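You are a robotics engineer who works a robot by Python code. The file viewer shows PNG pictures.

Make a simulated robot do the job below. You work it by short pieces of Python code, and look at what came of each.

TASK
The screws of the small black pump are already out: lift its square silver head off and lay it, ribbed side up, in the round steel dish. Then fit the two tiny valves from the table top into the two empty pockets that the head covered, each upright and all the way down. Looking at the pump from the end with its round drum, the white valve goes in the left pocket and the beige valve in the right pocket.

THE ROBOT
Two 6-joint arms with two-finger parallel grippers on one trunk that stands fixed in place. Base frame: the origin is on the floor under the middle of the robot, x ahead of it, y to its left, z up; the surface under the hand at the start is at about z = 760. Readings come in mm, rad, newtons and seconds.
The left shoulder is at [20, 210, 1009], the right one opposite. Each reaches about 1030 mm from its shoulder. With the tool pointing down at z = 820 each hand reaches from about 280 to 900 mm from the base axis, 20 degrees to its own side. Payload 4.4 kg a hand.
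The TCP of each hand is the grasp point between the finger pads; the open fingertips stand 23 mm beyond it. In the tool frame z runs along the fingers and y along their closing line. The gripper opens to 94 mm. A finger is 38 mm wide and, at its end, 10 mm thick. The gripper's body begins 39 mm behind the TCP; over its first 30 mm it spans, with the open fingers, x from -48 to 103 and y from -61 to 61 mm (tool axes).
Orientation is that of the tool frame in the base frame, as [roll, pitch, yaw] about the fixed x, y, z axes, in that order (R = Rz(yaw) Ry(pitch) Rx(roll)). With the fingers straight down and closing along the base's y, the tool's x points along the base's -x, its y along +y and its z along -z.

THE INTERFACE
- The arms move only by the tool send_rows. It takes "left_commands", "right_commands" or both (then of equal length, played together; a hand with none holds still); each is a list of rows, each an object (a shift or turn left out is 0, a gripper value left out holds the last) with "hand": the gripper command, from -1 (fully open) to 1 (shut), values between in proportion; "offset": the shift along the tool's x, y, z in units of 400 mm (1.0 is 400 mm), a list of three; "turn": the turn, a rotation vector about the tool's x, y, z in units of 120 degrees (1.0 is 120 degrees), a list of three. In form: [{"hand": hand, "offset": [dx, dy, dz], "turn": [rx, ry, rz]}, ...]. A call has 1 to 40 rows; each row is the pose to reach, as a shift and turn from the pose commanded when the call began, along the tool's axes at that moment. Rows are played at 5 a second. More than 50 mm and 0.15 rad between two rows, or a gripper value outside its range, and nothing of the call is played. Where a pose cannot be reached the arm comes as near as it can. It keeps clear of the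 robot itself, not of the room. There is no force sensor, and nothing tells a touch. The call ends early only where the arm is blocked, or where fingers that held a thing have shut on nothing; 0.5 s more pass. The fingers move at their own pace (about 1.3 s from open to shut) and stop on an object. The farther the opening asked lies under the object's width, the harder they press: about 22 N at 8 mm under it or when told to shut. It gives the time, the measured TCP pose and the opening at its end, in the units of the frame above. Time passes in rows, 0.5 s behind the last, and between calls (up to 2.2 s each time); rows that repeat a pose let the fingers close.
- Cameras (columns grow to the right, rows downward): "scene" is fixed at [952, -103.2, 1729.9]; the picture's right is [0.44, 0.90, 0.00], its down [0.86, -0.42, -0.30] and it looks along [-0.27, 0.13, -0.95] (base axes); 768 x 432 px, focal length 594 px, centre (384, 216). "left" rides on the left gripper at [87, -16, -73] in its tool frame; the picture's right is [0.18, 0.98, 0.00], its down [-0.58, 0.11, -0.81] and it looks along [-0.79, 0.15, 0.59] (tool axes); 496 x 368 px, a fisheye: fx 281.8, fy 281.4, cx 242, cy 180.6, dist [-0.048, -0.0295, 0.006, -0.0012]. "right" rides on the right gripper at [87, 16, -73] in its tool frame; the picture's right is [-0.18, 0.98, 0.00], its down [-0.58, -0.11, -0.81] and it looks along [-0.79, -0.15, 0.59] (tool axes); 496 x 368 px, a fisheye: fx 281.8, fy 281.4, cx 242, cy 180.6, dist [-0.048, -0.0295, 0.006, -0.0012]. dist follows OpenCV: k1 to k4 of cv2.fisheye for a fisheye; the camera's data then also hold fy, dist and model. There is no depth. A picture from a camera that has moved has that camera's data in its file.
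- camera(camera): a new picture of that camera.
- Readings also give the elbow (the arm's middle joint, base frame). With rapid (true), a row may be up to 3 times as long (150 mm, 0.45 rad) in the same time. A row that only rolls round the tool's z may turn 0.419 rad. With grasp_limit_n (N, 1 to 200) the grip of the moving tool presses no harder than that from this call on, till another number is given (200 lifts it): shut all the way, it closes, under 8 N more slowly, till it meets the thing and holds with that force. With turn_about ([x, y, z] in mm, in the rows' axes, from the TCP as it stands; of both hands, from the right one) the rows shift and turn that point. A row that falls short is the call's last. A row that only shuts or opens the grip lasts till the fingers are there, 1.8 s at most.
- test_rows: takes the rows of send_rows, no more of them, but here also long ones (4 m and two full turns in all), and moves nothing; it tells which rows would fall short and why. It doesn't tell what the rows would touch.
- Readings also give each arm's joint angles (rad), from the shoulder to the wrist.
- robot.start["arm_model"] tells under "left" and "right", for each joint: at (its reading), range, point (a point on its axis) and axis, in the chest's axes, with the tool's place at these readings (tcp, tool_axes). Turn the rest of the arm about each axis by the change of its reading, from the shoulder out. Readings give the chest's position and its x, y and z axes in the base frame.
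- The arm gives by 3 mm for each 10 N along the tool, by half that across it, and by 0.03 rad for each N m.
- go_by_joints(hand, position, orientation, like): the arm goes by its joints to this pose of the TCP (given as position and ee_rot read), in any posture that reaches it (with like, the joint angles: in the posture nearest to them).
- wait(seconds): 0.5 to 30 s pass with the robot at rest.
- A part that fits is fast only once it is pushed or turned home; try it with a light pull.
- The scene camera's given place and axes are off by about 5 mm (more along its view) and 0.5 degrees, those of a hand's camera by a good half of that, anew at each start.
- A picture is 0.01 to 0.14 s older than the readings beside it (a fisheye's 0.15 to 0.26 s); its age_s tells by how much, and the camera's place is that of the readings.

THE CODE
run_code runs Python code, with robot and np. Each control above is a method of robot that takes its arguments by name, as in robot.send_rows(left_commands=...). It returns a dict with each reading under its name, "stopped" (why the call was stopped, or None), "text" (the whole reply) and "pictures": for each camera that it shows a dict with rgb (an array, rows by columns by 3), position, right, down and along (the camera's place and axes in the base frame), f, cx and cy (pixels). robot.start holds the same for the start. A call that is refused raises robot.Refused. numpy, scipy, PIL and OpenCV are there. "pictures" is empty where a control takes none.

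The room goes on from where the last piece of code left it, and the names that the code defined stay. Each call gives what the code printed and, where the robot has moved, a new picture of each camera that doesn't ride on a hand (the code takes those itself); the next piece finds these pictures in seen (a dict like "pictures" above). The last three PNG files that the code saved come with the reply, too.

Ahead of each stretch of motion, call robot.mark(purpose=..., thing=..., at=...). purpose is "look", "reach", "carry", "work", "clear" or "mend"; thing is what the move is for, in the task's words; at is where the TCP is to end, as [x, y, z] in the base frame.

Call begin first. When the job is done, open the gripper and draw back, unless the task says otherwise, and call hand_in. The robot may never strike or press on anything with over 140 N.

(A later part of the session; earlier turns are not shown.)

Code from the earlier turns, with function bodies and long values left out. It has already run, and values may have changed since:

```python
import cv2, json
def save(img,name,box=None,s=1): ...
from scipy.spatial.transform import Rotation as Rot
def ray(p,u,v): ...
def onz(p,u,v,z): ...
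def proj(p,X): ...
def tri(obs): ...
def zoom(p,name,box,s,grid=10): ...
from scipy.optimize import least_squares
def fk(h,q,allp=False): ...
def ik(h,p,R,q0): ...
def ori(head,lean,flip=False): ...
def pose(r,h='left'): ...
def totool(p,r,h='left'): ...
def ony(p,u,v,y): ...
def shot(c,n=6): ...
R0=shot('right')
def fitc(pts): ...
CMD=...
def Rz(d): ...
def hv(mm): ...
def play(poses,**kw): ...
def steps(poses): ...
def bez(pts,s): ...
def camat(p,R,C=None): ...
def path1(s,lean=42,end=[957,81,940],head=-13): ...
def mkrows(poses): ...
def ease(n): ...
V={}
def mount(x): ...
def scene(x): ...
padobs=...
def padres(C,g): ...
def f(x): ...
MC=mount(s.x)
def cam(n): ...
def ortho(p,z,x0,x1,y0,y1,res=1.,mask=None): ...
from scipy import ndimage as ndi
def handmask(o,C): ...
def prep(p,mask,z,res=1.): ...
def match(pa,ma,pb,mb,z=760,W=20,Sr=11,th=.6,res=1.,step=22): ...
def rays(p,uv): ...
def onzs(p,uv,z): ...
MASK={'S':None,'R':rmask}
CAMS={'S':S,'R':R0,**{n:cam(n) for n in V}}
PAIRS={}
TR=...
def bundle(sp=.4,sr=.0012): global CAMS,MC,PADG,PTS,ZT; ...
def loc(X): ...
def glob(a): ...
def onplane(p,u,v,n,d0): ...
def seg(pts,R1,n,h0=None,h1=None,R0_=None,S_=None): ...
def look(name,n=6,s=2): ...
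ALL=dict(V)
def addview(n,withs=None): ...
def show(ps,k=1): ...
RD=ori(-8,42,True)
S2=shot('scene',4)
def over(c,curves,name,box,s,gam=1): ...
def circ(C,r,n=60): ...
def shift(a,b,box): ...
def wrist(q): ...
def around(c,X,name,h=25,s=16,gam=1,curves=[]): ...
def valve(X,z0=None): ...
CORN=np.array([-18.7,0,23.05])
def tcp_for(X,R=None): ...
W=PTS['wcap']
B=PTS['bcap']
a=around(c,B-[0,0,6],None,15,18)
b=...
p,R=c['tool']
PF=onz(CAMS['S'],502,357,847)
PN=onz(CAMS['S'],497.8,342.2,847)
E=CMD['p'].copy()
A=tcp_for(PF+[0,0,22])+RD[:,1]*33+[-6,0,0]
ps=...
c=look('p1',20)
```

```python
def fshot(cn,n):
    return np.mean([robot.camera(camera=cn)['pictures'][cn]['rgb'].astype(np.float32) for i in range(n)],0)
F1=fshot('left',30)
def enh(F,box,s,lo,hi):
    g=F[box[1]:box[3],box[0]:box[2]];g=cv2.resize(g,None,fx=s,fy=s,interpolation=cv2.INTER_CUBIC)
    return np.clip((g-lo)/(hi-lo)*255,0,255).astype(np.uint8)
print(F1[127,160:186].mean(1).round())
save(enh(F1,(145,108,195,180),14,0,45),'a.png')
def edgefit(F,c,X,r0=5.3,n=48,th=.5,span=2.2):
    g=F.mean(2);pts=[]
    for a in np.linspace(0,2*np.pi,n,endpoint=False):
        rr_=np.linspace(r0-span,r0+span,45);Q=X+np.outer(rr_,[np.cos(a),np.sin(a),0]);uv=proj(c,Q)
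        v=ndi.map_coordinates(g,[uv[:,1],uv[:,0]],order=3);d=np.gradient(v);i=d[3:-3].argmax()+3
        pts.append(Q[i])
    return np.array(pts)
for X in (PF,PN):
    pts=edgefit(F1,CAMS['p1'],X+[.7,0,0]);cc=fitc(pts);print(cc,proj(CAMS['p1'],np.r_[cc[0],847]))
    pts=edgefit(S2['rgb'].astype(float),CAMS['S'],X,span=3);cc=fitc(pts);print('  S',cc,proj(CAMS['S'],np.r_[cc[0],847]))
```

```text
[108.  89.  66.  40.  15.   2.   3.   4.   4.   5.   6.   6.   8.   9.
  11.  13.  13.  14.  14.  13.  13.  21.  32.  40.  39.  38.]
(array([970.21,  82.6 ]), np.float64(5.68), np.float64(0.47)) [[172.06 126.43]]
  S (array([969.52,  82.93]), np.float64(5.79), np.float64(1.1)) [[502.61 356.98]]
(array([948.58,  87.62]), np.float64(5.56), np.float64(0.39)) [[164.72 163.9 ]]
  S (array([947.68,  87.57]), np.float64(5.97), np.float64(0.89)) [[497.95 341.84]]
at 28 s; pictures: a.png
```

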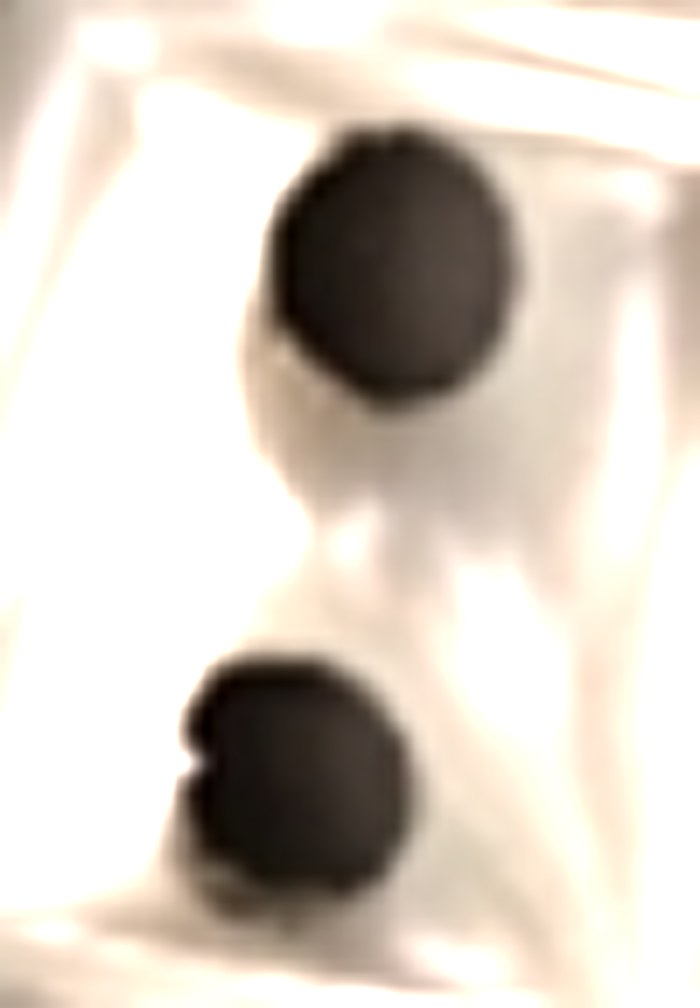

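```python
addview('w4',['S','w1','w2','w3']);addview('p1',['S','R','v1','v4','v5','v0'])
def darkc(F,u,v,h=4):
    g=F.mean(2);u0,v0=int(round(u)),int(round(v));w=g[v0-h:v0+h+1,u0-h:u0+h+1];t=(w.min()+np.percentile(w,55))/2
    m=np.clip(t-w,0,None);yy,xx=np.mgrid[-h:h+1,-h:h+1];return (u0+(m*xx).sum()/m.sum(),v0+(m*yy).sum()/m.sum())
SF=S2['rgb'].astype(float)
TR['b1']={'S':darkc(SF,508,332,2),'p1':darkc(F1,131.5,176)}
TR['b3']={'S':darkc(SF,516.7,361,2),'p1':(144.3,103)}
TR['pf']={'S':(502.2,357),'p1':(172.4,126.4)};TR['pn']={'S':(497.9,342.1),'p1':(165,163.8)}
print(TR['b1'],TR['b3'])
import inspect
def bundle(sp=.4,sr=.0012,verbose=False):
    global MC,CAMS,ZT,PADG,PTS
    names=list(V);tn=list(TR)
    def unpack(x):
        M=mount(x[:6]);C={'S':scene(x[10:16])}
        R=Rot.from_rotvec(x[19:22]).as_matrix();q=dict(R0);q['position']=R0['position']+x[16:19]
        for k in ('right','down','along'):q[k]=R@R0[k]
        C['R']=q
        for i,n in enumerate(names):
            d=x[23+6*i:29+6*i];p,R=V[n]['fk'];R=Rot.from_rotvec(d[3:]).as_matrix()@R;C[n]=camat(p+d[:3],R,M);C[n]['rgb']=V[n]['rgb'];C[n]['tool']=(p+d[:3],R)
        return M,C,x[23+6*len(names):].reshape(-1,3)
    def f(x,v=False):
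        M,C,X=unpack(x)
        o=[padres(M,x[6:10])/.8,x[:3]/3,x[3:6]/.005,[(x[6]-19)/.7,(x[7]-23)/.5,x[9]/.7],x[10:13]/6,x[13:16]/.009,x[16:19]/3,x[19:22]/.006,[(x[22]-760)/5]]
        for i,n in enumerate(names): o+=[x[23+6*i:26+6*i]/(1. if n in('v1','v2','v3','w1','w2') else sp),x[26+6*i:29+6*i]/sr]
        for (a,b),(ua,ub,Wt) in PAIRS.items():
            e=(onzs(C[a],ua,x[22])-onzs(C[b],ub,x[22]))[:,:2];r=np.einsum('nij,nj->ni',Wt,e)
            n2=(r**2).sum(1)+1e-12;o.append((r*np.sqrt(2*np.log1p(n2/2)/n2)[:,None]).ravel())
        for t,XX in zip(tn,X):
            e=np.array([proj(C[n],XX)[0]-uv for n,uv in TR[t].items()]).ravel();o.append(e/.5)
            if v: print(t,XX,e)
        return np.concatenate(o)
    x0=np.r_[np.zeros(6),19,23,-28,0,np.zeros(12),760,np.zeros(6*len(names)),np.ravel([tri([(CAMS[n],*uv) for n,uv in TR[t].items()])[0] for t in tn])]
    s=least_squares(f,x0,x_scale='jac');x=s.x;f(x,True)
    print('mount',x[:3],np.degrees(x[3:6]),'pad',x[6:10],'zt',x[22])
    for i,n in enumerate(names): print(n,x[23+6*i:26+6*i],np.degrees(x[26+6*i:29+6*i]))
    MC,C,X=unpack(x);CAMS.update(C);ZT=x[22];PADG=x[6:10];PTS=dict(zip(tn,X))
padobs+=[(24.7,1,'A',283,95),(24.7,1,'B',262,149),(24.7,1,'C',301,200),(24.7,-1,'A',218.8,84.5),(24.7,-1,'C',210,190)]
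bundle()
for n in ('w3','w4'):
    p,R=CAMS[n]['tool'];print(n,R.T@(np.r_[PTS['wcap'][:2],ZT]-p),R.T@(PTS['wcap']-p),p+R@CORN)
```

```text
{'S': (np.float64(507.9587912087912), np.float64(331.97802197802196)), 'p1': (np.float64(131.5456868267864), np.float64(176.1530684421176))} {'S': (np.float64(516.6666666666666), np.float64(361.3559577677225)), 'p1': (144.3, 103)}
h1 [942.06 107.84 856.37] [-0.36  0.2  -0.07  0.29 -0.07 -0.22 -0.19  0.08]
h2 [933.6   70.58 856.37] [-0.23 -0.07  0.15 -0.04  0.21 -0.21 -0.23  0.16]
h3 [983.66  98.2  857.23] [ 0.07 -0.05  0.12 -0.21  0.12  0.06  0.01  0.03]
h4 [975.48  61.49 857.59] [ 0.5  -0.13 -0.02 -0.63  0.23 -0.12  0.22  0.23]
wcap [860.42 -91.69 771.03] [-0.04 -0.21 -0.53  0.17  0.64  0.39 -0.31 -0.54 -0.08  0.1   0.24  0.07
  0.4   0.34]
bcap [937.01 -26.88 770.28] [-0.05  0.14  0.49 -0.15  0.05  0.06]
b1 [942.02 107.09 849.64] [ 0.1  -0.03  0.04  0.01]
b3 [984.17  98.21 846.76] [ 0.22 -0.07  0.09  0.02]
pf [969.66  81.36 849.76] [ 0.01  0.22 -0.03  0.08]
pn [948.23  86.68 847.65] [-0.1   0.12 -0.06  0.03]
mount [-3.56 -0.97  0.62] [-0.28 -0.13 -0.46] pad [ 18.24  23.32 -28.39   1.16] zt 759.4422936548325
v1 [0.43 0.48 0.44] [-0.11  0.05  0.07]
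v2 [-0.12 -1.73 -0.84] [-0.13  0.08  0.15]
v0 [-0.25  0.45 -0.03] [ 0.09 -0.03 -0.03]
v3 [0.5  0.49 1.58] [ 0.06 -0.06 -0.07]
w1 [ 0.15 -0.05 -0.46] [ 0.04  0.02 -0.01]
w2 [ 0.16  0.31 -0.27] [ 0.06 -0.03 -0.02]
v4 [-0.06 -0.39  0.03] [-0.01 -0.03 -0.01]
v5 [ 0.04 -0.29 -0.11] [ 0.01 -0.07  0.05]
w3 [0.28 0.5  0.87] [ 0.01 -0.03  0.  ]
w4 [ 0.44  0.45 -0.6 ] [-0.    0.01  0.02]
p1 [-0.64 -0.74 -0.18] [ 0.06 -0.01 -0.08]
w3 [-22.66   1.44  28.2 ] [-14.9    1.41  19.59] [860.12 -90.21 765.92]
w4 [-21.78   1.39  27.  ] [-14.03   1.37  18.39] [860.27 -90.27 764.44]
at 28 s; pictures: none, as the robot has not moved
```

```python
VB=np.array([-22.0,0,27.3])
cfk=camat(*ALL['p1']['fk'],MC)
PFk=onz(cfk,172.3,126.4,847);PNk=onz(cfk,164.9,163.8,847);print(PFk,PNk)
PF=onz(CAMS['p1'],172.3,126.4,847);PN=onz(CAMS['p1'],164.9,163.8,847);print(PF,PN)
T=PFk+[0,0,4.5]-RD@VB;print(T)
ps=seg([CMD['p'],T+[0,0,12],T],RD,7,S_=[.08,.24,.45,.66,.84,.95,1,1]);show(ps,3)
r=play(ps);c=look('p2',20)
p,R=c['tool'];print('valve bottom',p+R@VB)
over(c,[(circ(PFk,5.8),(255,0,0)),(circ(PNk,5.8),(255,0,0)),([onz(cfk,*TR[k]['p1'],847) for k in ('b1','b3')],(0,255,0))],'a.png',(165,85,325,225),7,.5);
```

```text
[970.24  82.45 847.  ] [948.71  87.5  847.  ]
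[969.66  81.73 847.  ] [948.15  86.8  847.  ]
[968.34  82.72 886.51]
0 [958.79  54.72 898.54] [-0.23  1.33  0.    0.73 -0.72  0.49 -2.64] 0.0
3 [967.03  78.89 893.3 ] [-0.2   1.36  0.    0.66 -0.64  0.52 -2.74] 0.0
6 [968.34  82.72 886.51] [-0.2   1.37  0.    0.65 -0.64  0.51 -2.75] 0.0
7 [968.34  82.72 886.51] [-0.2   1.37  0.    0.65 -0.64  0.51 -2.75] 0.0
steps (np.float64(9.776701637929841), 0.0) maxdq 0.04 every row is in reach
t 29.5 pos [969.1  83.7 886.1] err [ 0.76  0.98 -0.41] roterr [ 0.08  0.11 -0.08] open 7.7 q [-0.2   1.36  0.    0.65 -0.64  0.51 -2.76]
fk [967.98  83.18 885.93] err [-0.36  0.47 -0.58] [ 0.09  0.06 -0.1 ]
valve bottom [969.84  82.97 850.92]
at 30 s; pictures: scene, p2.png, a.png
```

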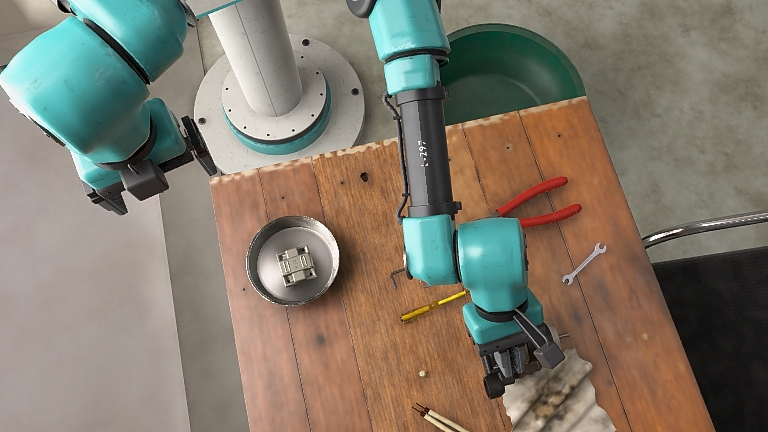

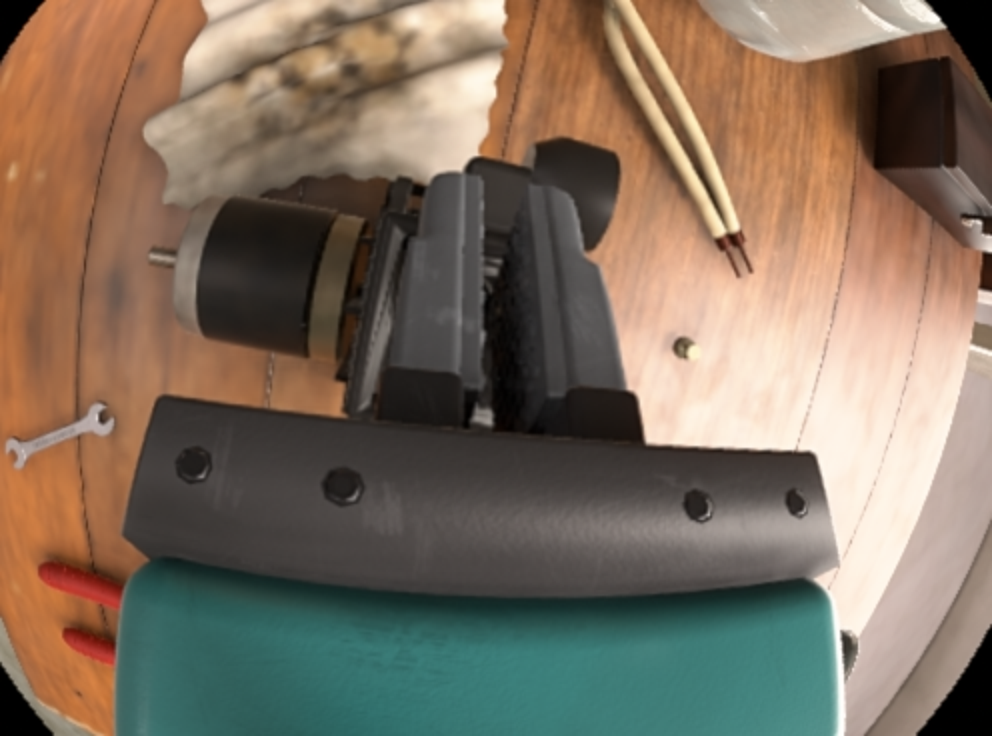

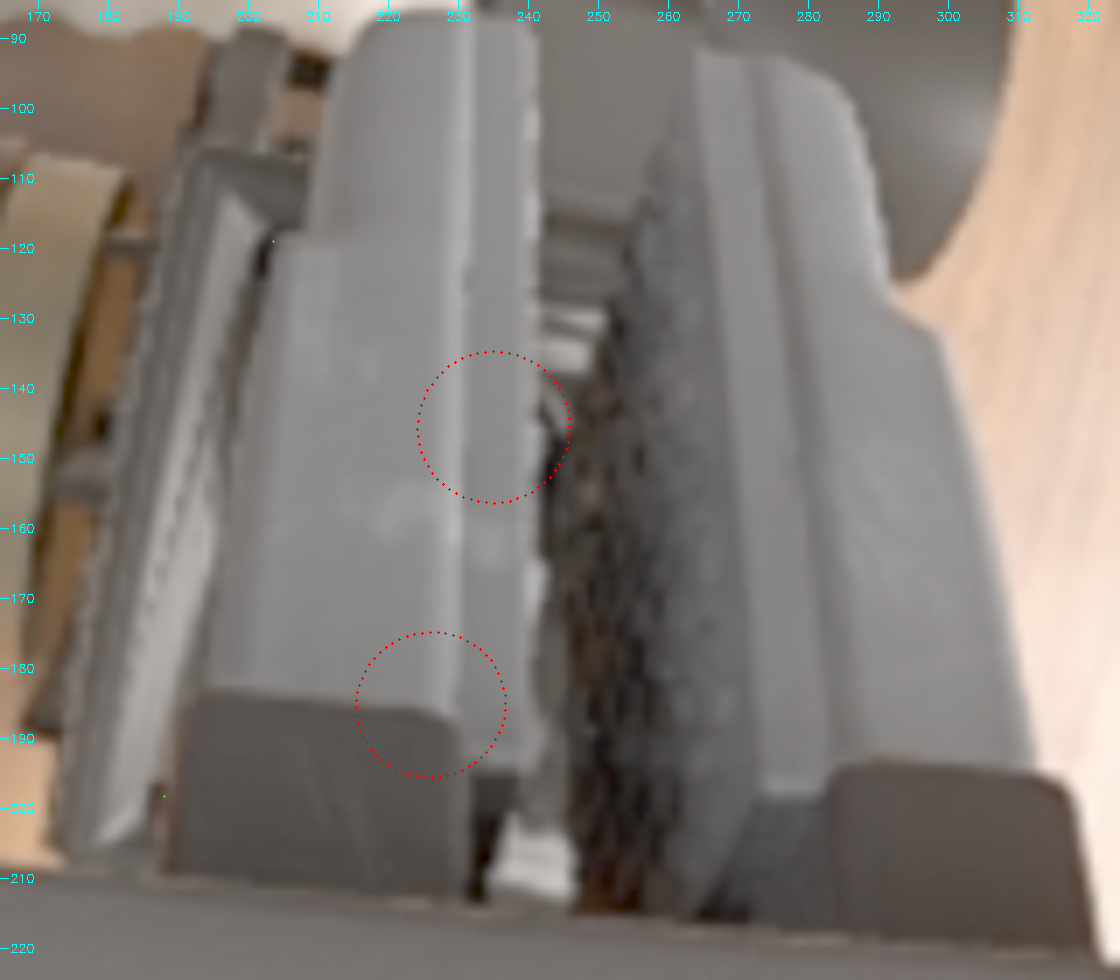

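```python
addview('p2',['S','R','p1','v4','v5','v0']);TR['bcap']['p2']=(346,175.5)
def bright(c,u,v,h=5):
    g=c['rgb'][...,1].astype(float);u0,v0=int(round(u)),int(round(v));return g[v0-h:v0+h+1,u0-h:u0+h+1]
del TR['bcap']['p2']
bundle()
PF=onz(CAMS['p1'],172.3,126.4,847);PN=onz(CAMS['p1'],164.9,163.8,847)
p,R=CAMS['p2']['tool'];print('valve',p+R@VB,'pocket',PF)
def orth(c,z=847,box=(920,1000,60,125),res=.125):
    im=ortho(c,z,*box,res)[0];return (255*(im/255.)**.5).astype(np.uint8)
a,b=orth(CAMS['p1']),orth(CAMS['p2'])
save(np.hstack([a,b]),'a.png')
save(np.dstack([a[...,1],b[...,1],b[...,1]]),'b.png',None,1.5)
ga,gb=a[...,1].astype(np.float32),b[...,1].astype(np.float32)
```

```text
h1 [941.96 107.86 856.42] [-0.36  0.19 -0.08  0.31 -0.08 -0.23 -0.19  0.08]
h2 [933.51  70.62 856.41] [-0.23 -0.08  0.15 -0.03  0.21 -0.21 -0.23  0.15]
h3 [983.55  98.23 857.27] [ 0.07 -0.06  0.11 -0.2   0.11  0.05  0.01  0.03]
h4 [975.37  61.53 857.63] [ 0.5  -0.15 -0.02 -0.62  0.23 -0.13  0.22  0.23]
wcap [860.37 -91.63 771.07] [-0.04 -0.21 -0.53  0.17  0.65  0.39 -0.32 -0.55 -0.08  0.09  0.24  0.07
  0.4   0.35]
bcap [936.93 -26.82 770.32] [-0.05  0.14  0.5  -0.15  0.05  0.07]
b1 [941.93 107.09 849.59] [ 0.07 -0.02  0.03  0.  ]
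b3 [984.05  98.04 847.43] [ 0.18 -0.06  0.08  0.02]
pf [969.59  81.27 850.33] [ 0.01  0.24 -0.03  0.09]
pn [948.17  86.64 847.79] [-0.12  0.15 -0.07  0.03]
mount [-3.56 -0.96  0.6 ] [-0.27 -0.13 -0.47] pad [ 18.25  23.33 -28.39   1.16] zt 759.4780364606529
v1 [0.36 0.45 0.45] [-0.11  0.04  0.07]
v2 [-0.23 -1.71 -0.87] [-0.14  0.08  0.15]
v0 [-0.25  0.43 -0.06] [ 0.1  -0.03 -0.03]
v3 [0.38 0.52 1.56] [ 0.05 -0.05 -0.07]
w1 [ 0.1  -0.02 -0.48] [ 0.04  0.03 -0.01]
w2 [ 0.1   0.35 -0.28] [ 0.06 -0.02 -0.02]
v4 [-0.16 -0.39  0.02] [-0.01 -0.01 -0.01]
v5 [-0.08 -0.3  -0.13] [ 0.01 -0.06  0.05]
w3 [0.23 0.54 0.86] [ 0.02 -0.03  0.01]
w4 [ 0.39  0.49 -0.61] [-0.    0.01  0.03]
p1 [-0.72 -0.78 -0.2 ] [ 0.07  0.   -0.09]
p2 [ 0.46 -0.04  0.11] [ 0.01 -0.06  0.01]
valve [970.34  82.94 851.04] pocket [969.58  81.7  847.  ]
at 30 s; pictures: a.png, b.png
```

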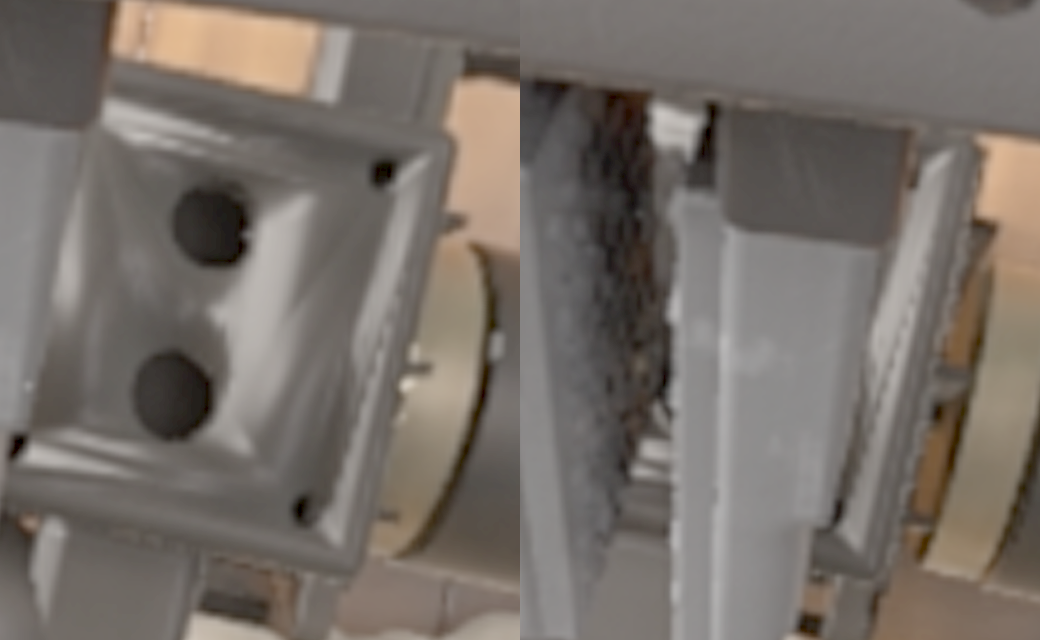

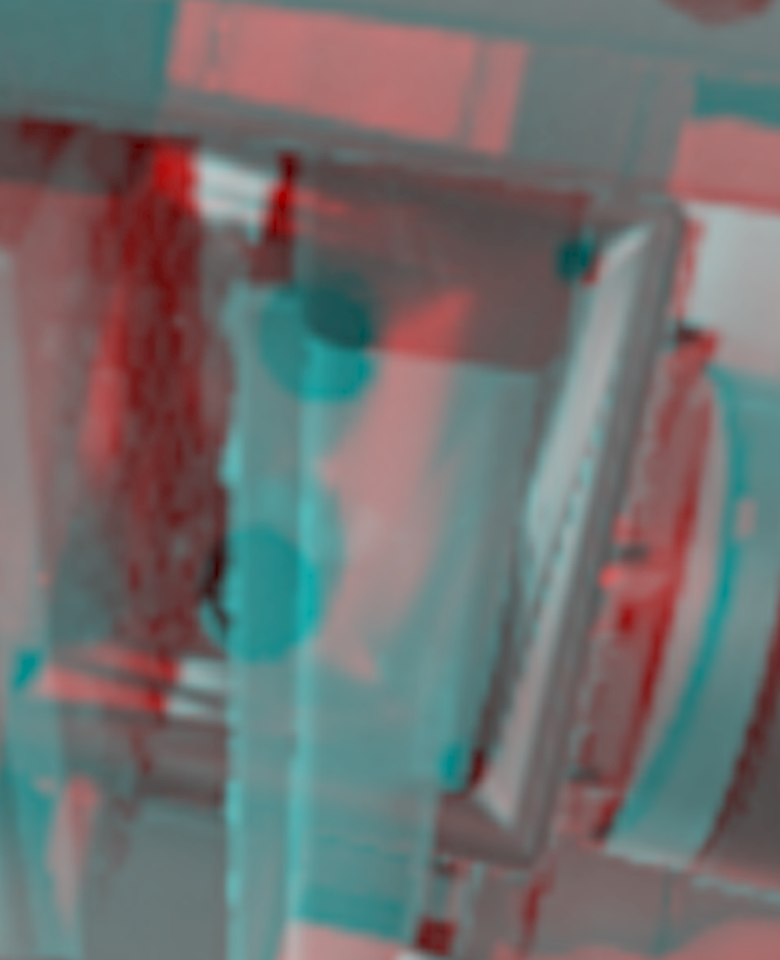

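```python
T=CMD['p']+[-.45,-.3,0]
robot.mark(purpose='work',thing='white valve',at=list(map(float,T+[0,0,-10])))
r=play([(T+[0,0,-d],RD,None) for d in (1.5,3,4.5,6,7.5,7.5)]);c=look('p3',12)
def locate(n,withs):
    """pose of a new view from table matches, all else fixed"""
    m_=handmask(ALL[n]['r']['left_opening'],MC);Q=[]
    for a in withs:
        m=match(CAMS[a],MASK[a],CAMS[n],m_,z=ZT,Sr=6,step=16)
        if len(m)>2:
            ua,ub,Wt=[np.array(k) for k in zip(*m)];Q.append((onzs(CAMS[a],ua,ZT),ub,Wt))
    p,R=ALL[n]['fk']
    def f(d):
        C=camat(p+d[:3],Rot.from_rotvec(d[3:]).as_matrix()@R,MC);o=[d[:3]/1.5,d[3:]/.0015]
        for X,ub,Wt in Q:
            r=np.einsum('nij,nj->ni',Wt,(X-onzs(C,ub,ZT))[:,:2]);n2=(r**2).sum(1)+1e-12;o.append((r*np.sqrt(2*np.log1p(n2/2)/n2)[:,None]).ravel())
        return np.concatenate(o)
    d=least_squares(f,np.zeros(6),x_scale='jac').x;t=(p+d[:3],Rot.from_rotvec(d[3:]).as_matrix()@R)
    q=camat(*t,MC);q['rgb']=ALL[n]['rgb'];q['tool']=t;CAMS[n]=q;MASK[n]=m_
    print('vision-fk',d[:3],np.degrees(d[3:]),sum(len(a[0]) for a in Q));return q
c=locate('p3',['p2','p1','v4']);p,R=c['tool'];print('valve',p+R@VB)
save(np.hstack([over(CAMS[n],[],None,(220,120,270,175),10,.45) for n in ('p2','p3')]),'a.png')
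```

```text
t 30.8 pos [969.3  81.8 882.3] err [ 1.41 -0.62  3.29] roterr [ 0.14 -0.13 -0.06] open 7.7 q [-0.19  1.37  0.    0.66 -0.65  0.5  -2.74]
fk [967.94  82.15 881.95] err [ 0.05 -0.26  2.94] [ 0.14 -0.07 -0.08]
vision-fk [ 0.39 -0.29  0.77] [-0.07 -0.05 -0.04] 242
valve [970.3   81.63 847.72]
at 31 s; pictures: scene, p3.png, a.png
```

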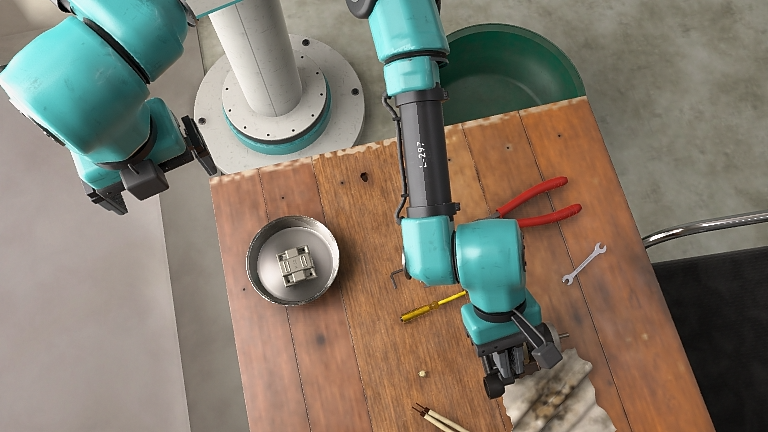

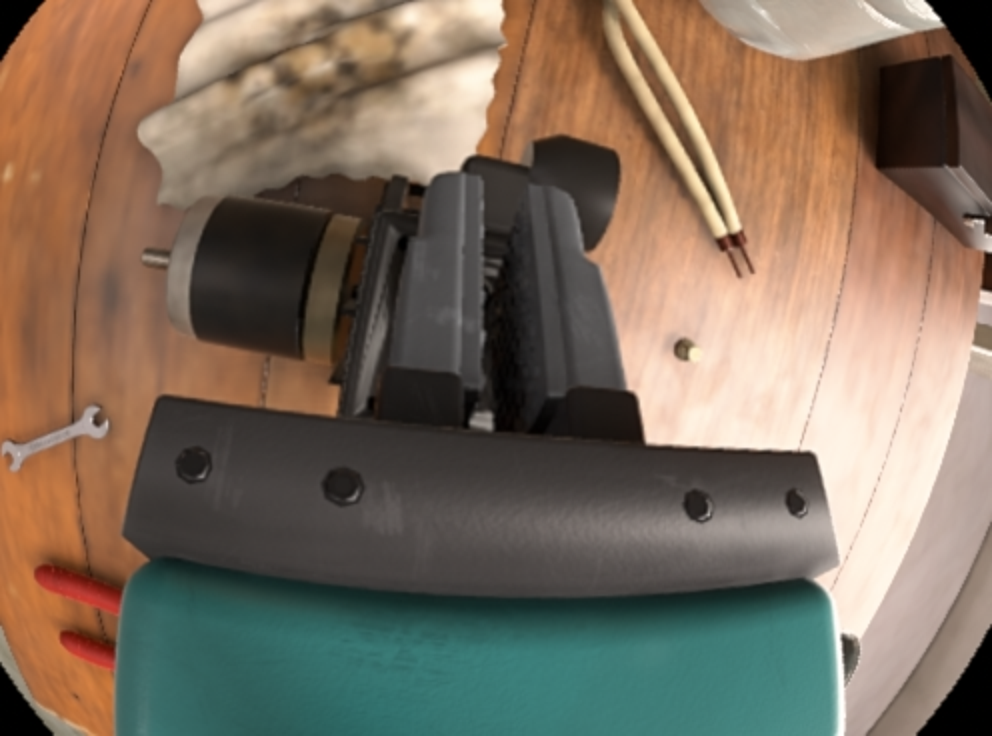

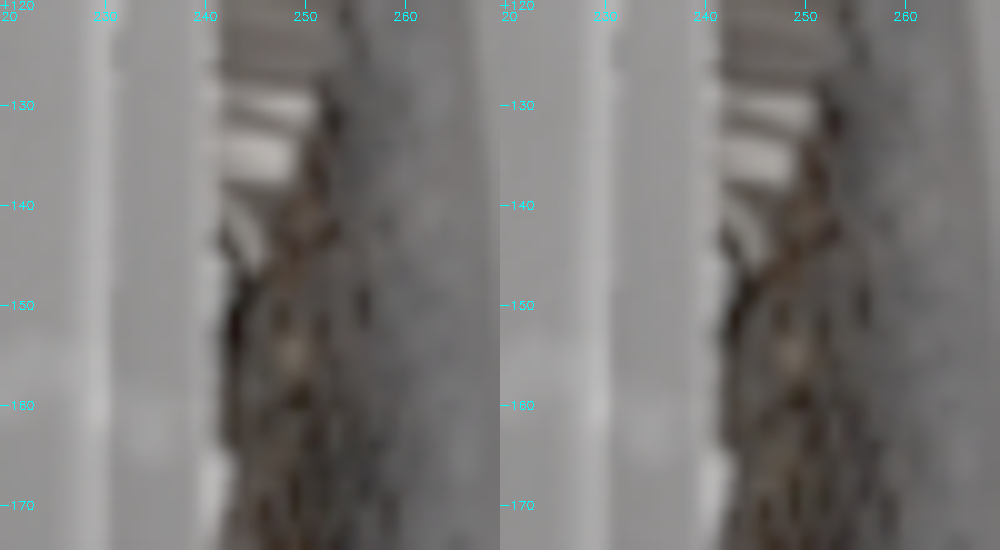

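```python
F3=fshot('left',40);c=dict(CAMS['p3']);c['rgb']=F3
p,R=c['tool'];vb=p+R@VB
PFt=np.array([969.3,82.3,847])
def overF(c,curves,box,s,lo=0,hi=90,gam=.6):
    g=dict(c);g['rgb']=np.clip((c['rgb']-lo)/(hi-lo),0,1)*255;return over(g,curves,None,box,s,gam)
a=overF(c,[],(220,125,260,170),14);b=overF(c,[(circ(vb+[0,0,4],5),(0,255,0)),(circ(vb+[0,0,11.5],3.6),(0,128,255)),(circ(PFt,5.7),(255,0,0))],(220,125,260,170),14)
save(np.hstack([a,b]),'a.png')
a,b=orth(CAMS['p1'],box=(925,1000,85,125),res=.08),orth(CAMS['p3'],box=(925,1000,85,125),res=.08)
save(np.hstack([a,b]),'b.png')
```

```text
at 31 s; pictures: a.png, b.png
```

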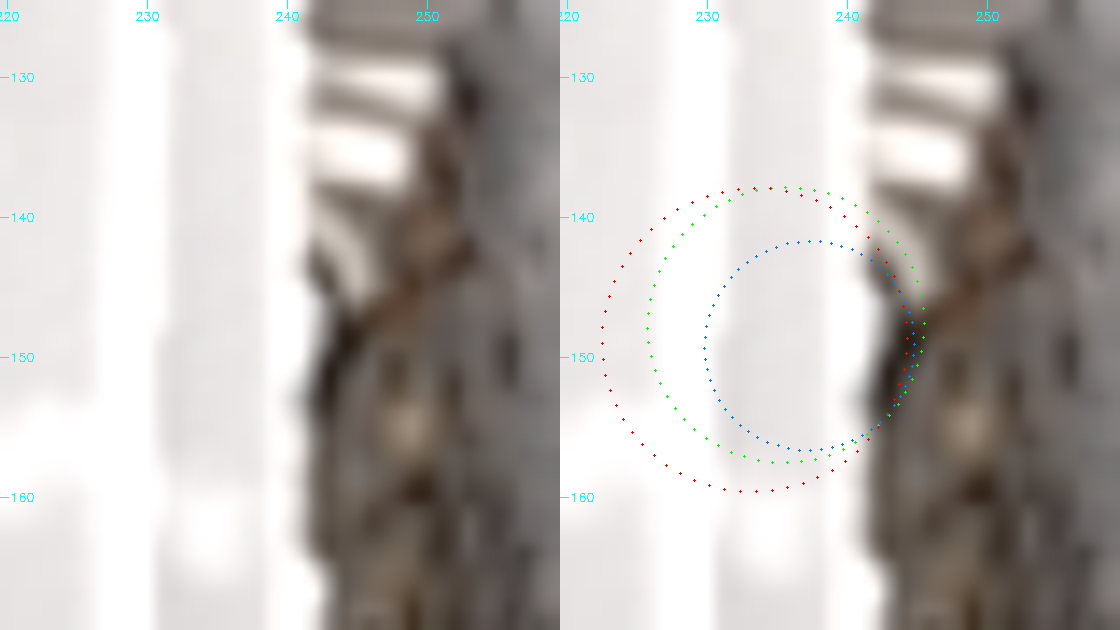

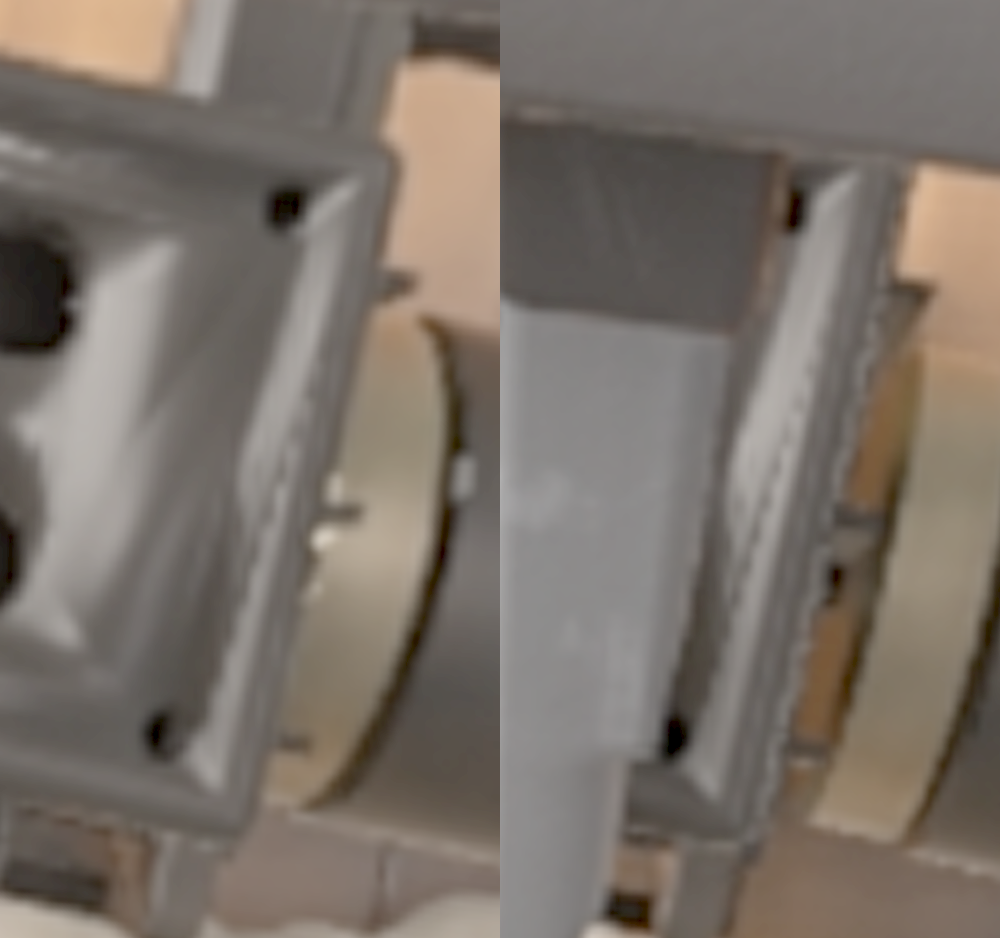

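```python
E=CMD['p'].copy();T=np.array([966.9,82.95,883.2])
robot.mark(purpose='mend',thing='white valve',at=list(map(float,T)))
r=play([(np.r_[E[:2],882.6],RD,None),(T,RD,None),(T,RD,None)]);c=look('p4',12)
c=locate('p4',['p2','p3','p1']);p,R=c['tool'];print('valve',p+R@VB)
```

```text
t 31.6 pos [966.4  82.3 882.4] err [-0.5  -0.65 -0.8 ] roterr [ 0.11 -0.01  0.02] open 7.9 q [-0.19  1.36  0.    0.68 -0.67  0.49 -2.73]
fk [965.88  81.42 880.47] err [-1.02 -1.53 -2.73] [ 0.09  0.14 -0.07]
vision-fk [0.98 0.28 0.95] [ 0.04 -0.11 -0.04] 258
valve [968.73  81.51 846.41]
at 32 s; pictures: scene, p4.png
```

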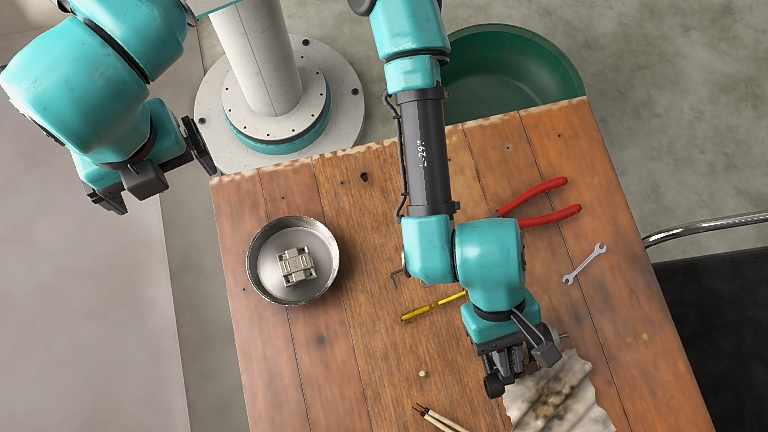

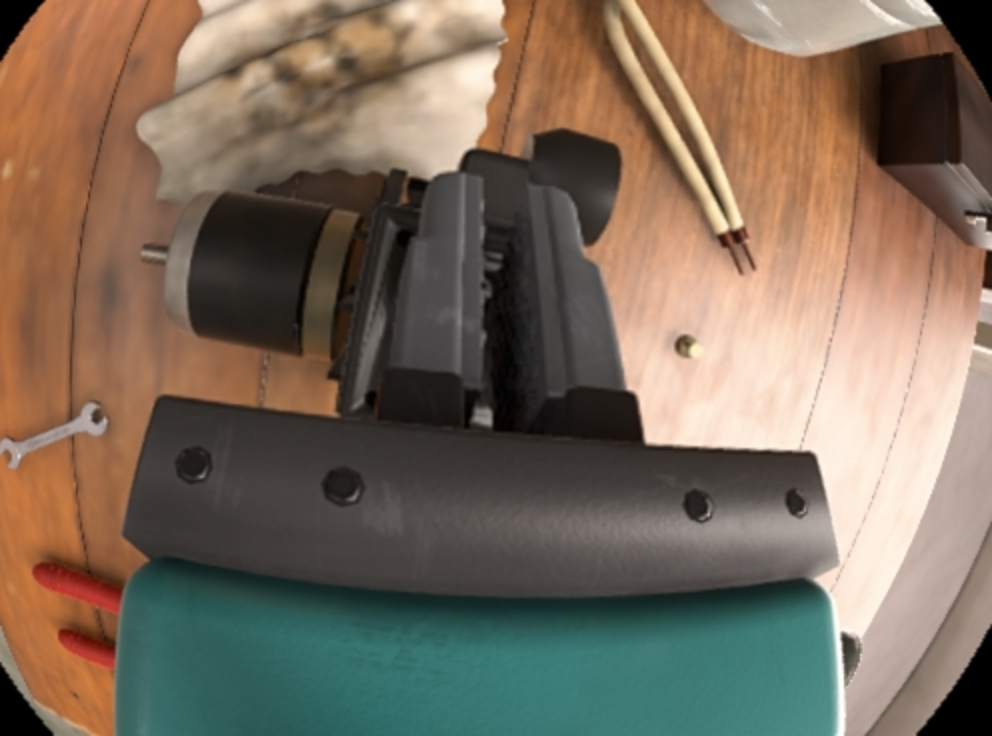

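```python
T=np.array([966.9,82.6,0])
robot.mark(purpose='work',thing='white valve',at=[966.9,82.6,877.])
r=play([(T+[0,0,z],RD,None) for z in (882,880.7,879.4,878.3,878.3)]);c=look('p5',12)
c=locate('p5',['p2','p3','p1']);p,R=c['tool'];print('valve',p+R@VB,'corner',p+R@CORN)
save(np.hstack([over(CAMS[n],[],None,(220,120,270,175),10,.45) for n in ('p3','p5')]),'a.png')
```

```text
t 32.7 pos [967.3  82.7 879.3] err [0.4 0.1 1. ] roterr [ 0.11 -0.01 -0.04] open 7.9 q [-0.19  1.36  0.    0.68 -0.67  0.49 -2.72]
fk [966.67  82.39 879.65] err [-0.23 -0.21  1.35] [ 0.08 -0.13 -0.09]
vision-fk [-0.48 -0.11 -1.4 ] [0.03 0.14 0.01] 244
valve [968.08  82.07 843.23] corner [967.7   82.12 848.6 ]
at 33 s; pictures: scene, p5.png, a.png
```

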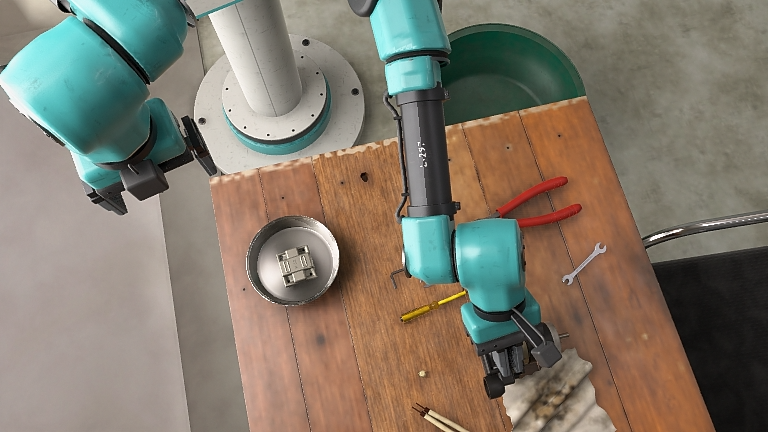

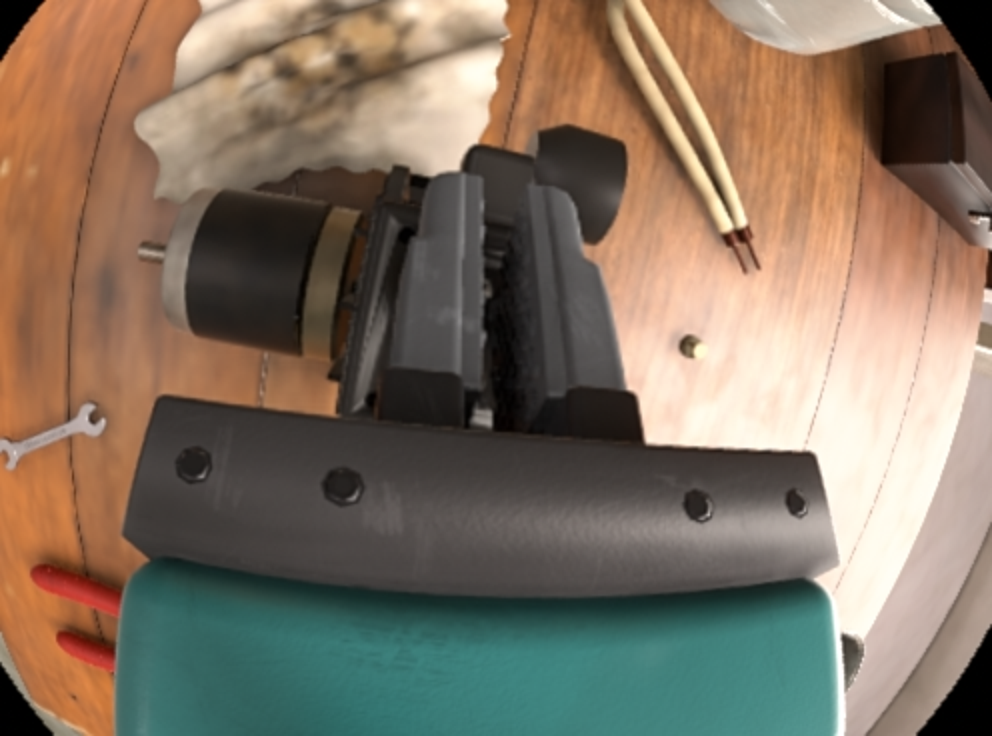

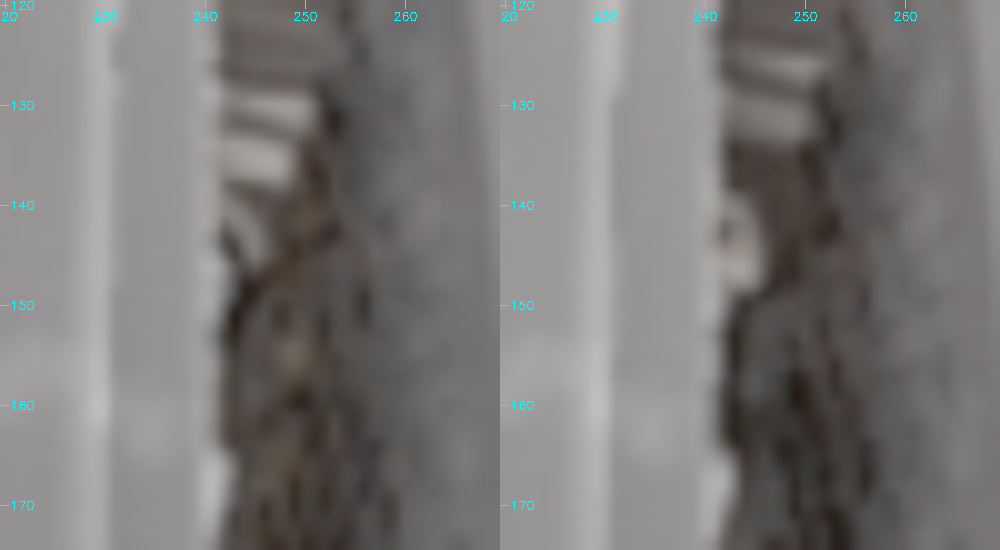

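```python
F5=fshot('left',40);c=dict(CAMS['p5']);c['rgb']=F5
print(shift(CAMS['p5'],{'rgb':F5.astype(np.uint8)},(60,10,200,100)))
p,R=c['tool'];vb=p+R@VB
a=overF(c,[],(220,125,260,170),12);b=overF(c,[(circ(vb+[0,0,4],5),(0,255,0)),(circ(vb+[0,0,11.5],3.6),(0,128,255)),(circ(PFt,5.7),(255,0,0))],(220,125,260,170),12)
d=overF(CAMS['p4'],[],(235,125,260,170),12)
save(np.hstack([d,a,b]),'a.png')
S3=shot('scene',4);g=dict(CAMS['S']);g['rgb']=S3['rgb']
over(g,[(circ(PFt,5.7,20),(255,0,0))],'b.png',(470,320,550,400),12,.6)
g=dict(CAMS['R']);g['rgb']=shot('right',20)['rgb']
around(g,PFt,'c.png',30,14,.6,[(circ(PFt,5.7,12),(255,0,0))]);
```

```text
(1.0, array([-0.  ,  0.01,  0.01, -0.01]), array([ 0., -0.]))
at 33 s; pictures: a.png, b.png, c.png
```

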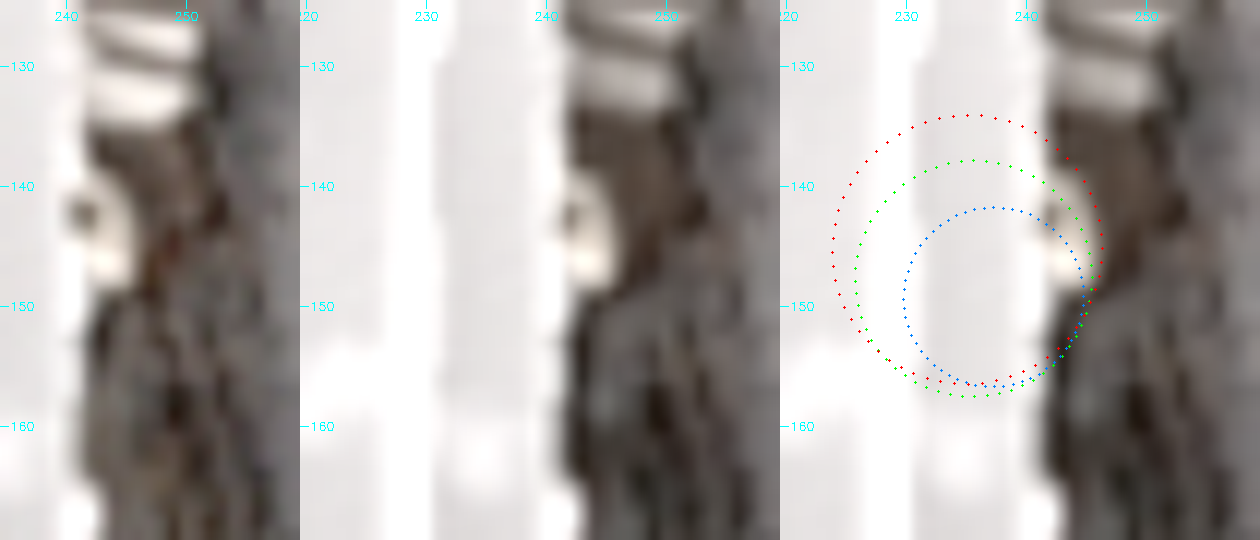

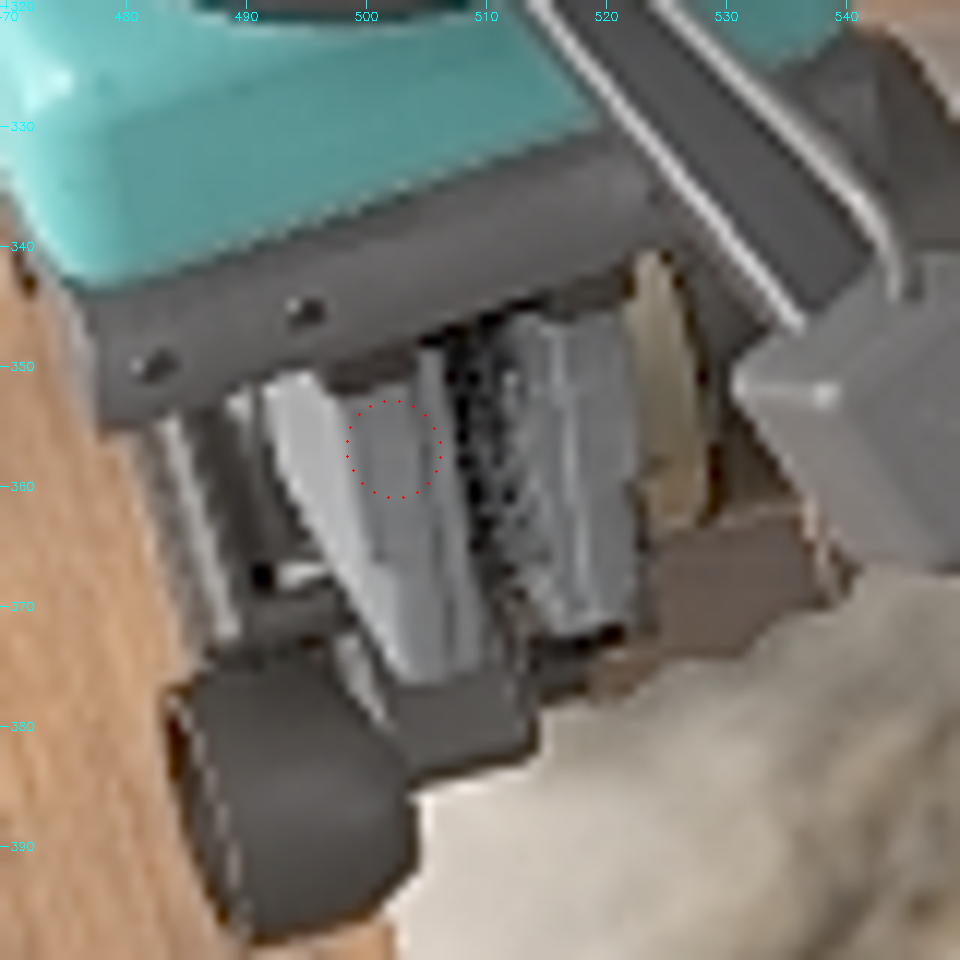

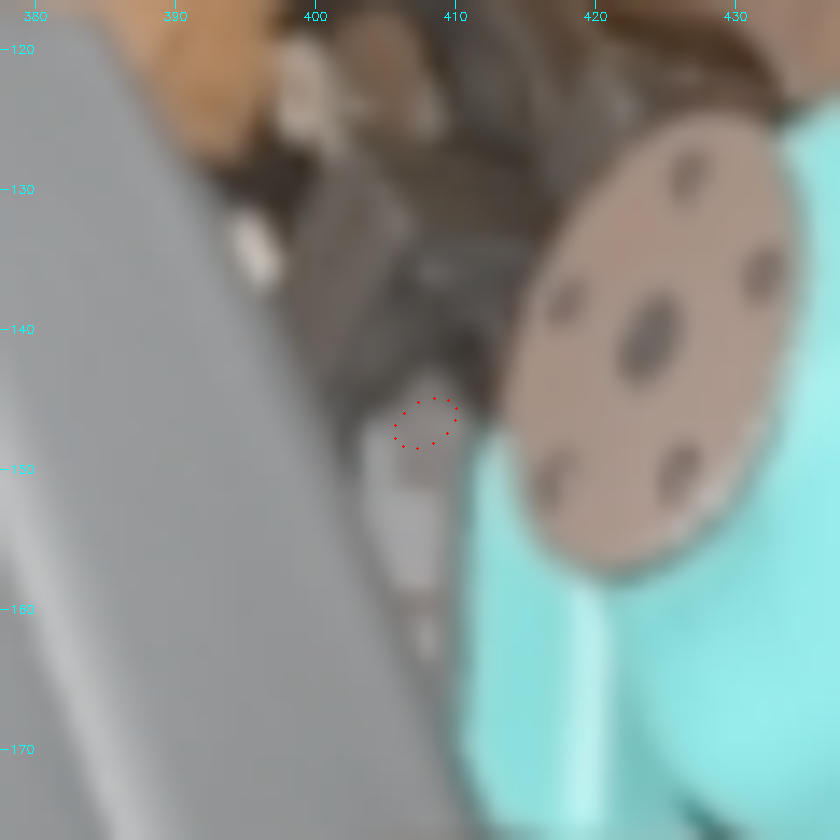

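```python
r=play([(np.array(a),RD,None) for a in ([967.4,82.6,877.6],[967.7,82.6,876.8],[967.7,82.6,876.0],[967.7,82.6,875.6],[967.7,82.6,875.6])]);c=look('p6',24)
c=locate('p6',['p2','p3','p1']);p,R=c['tool'];print('valve',p+R@VB,'corner',p+R@CORN)
def sliver(n):
    c=CAMS[n];p,R=c['tool'];vb=p+R@VB
    return np.hstack([overF(c,[],(235,125,260,170),12),overF(c,[(circ(vb+[0,0,4],5),(0,255,0)),(circ(vb+[0,0,11.5],3.6),(0,128,255)),(circ(PFt,5.7),(255,0,0))],(220,125,260,170),12)])
save(sliver('p6'),'a.png')
```

```text
t 33.8 pos [967.5  82.3 878.9] err [-0.2 -0.3  3.3] roterr [ 0.06 -0.06 -0.19] open 7.9 q [-0.19  1.37  0.    0.66 -0.66  0.49 -2.74]
fk [967.84  82.09 878.42] err [ 0.14 -0.51  2.82] [ 0.   -0.14 -0.13]
vision-fk [-0.14  0.45 -0.35] [ 0.07  0.03 -0.02] 249
valve [969.66  82.31 843.07] corner [969.26  82.36 848.43]
at 34 s; pictures: scene, p6.png, a.png
```

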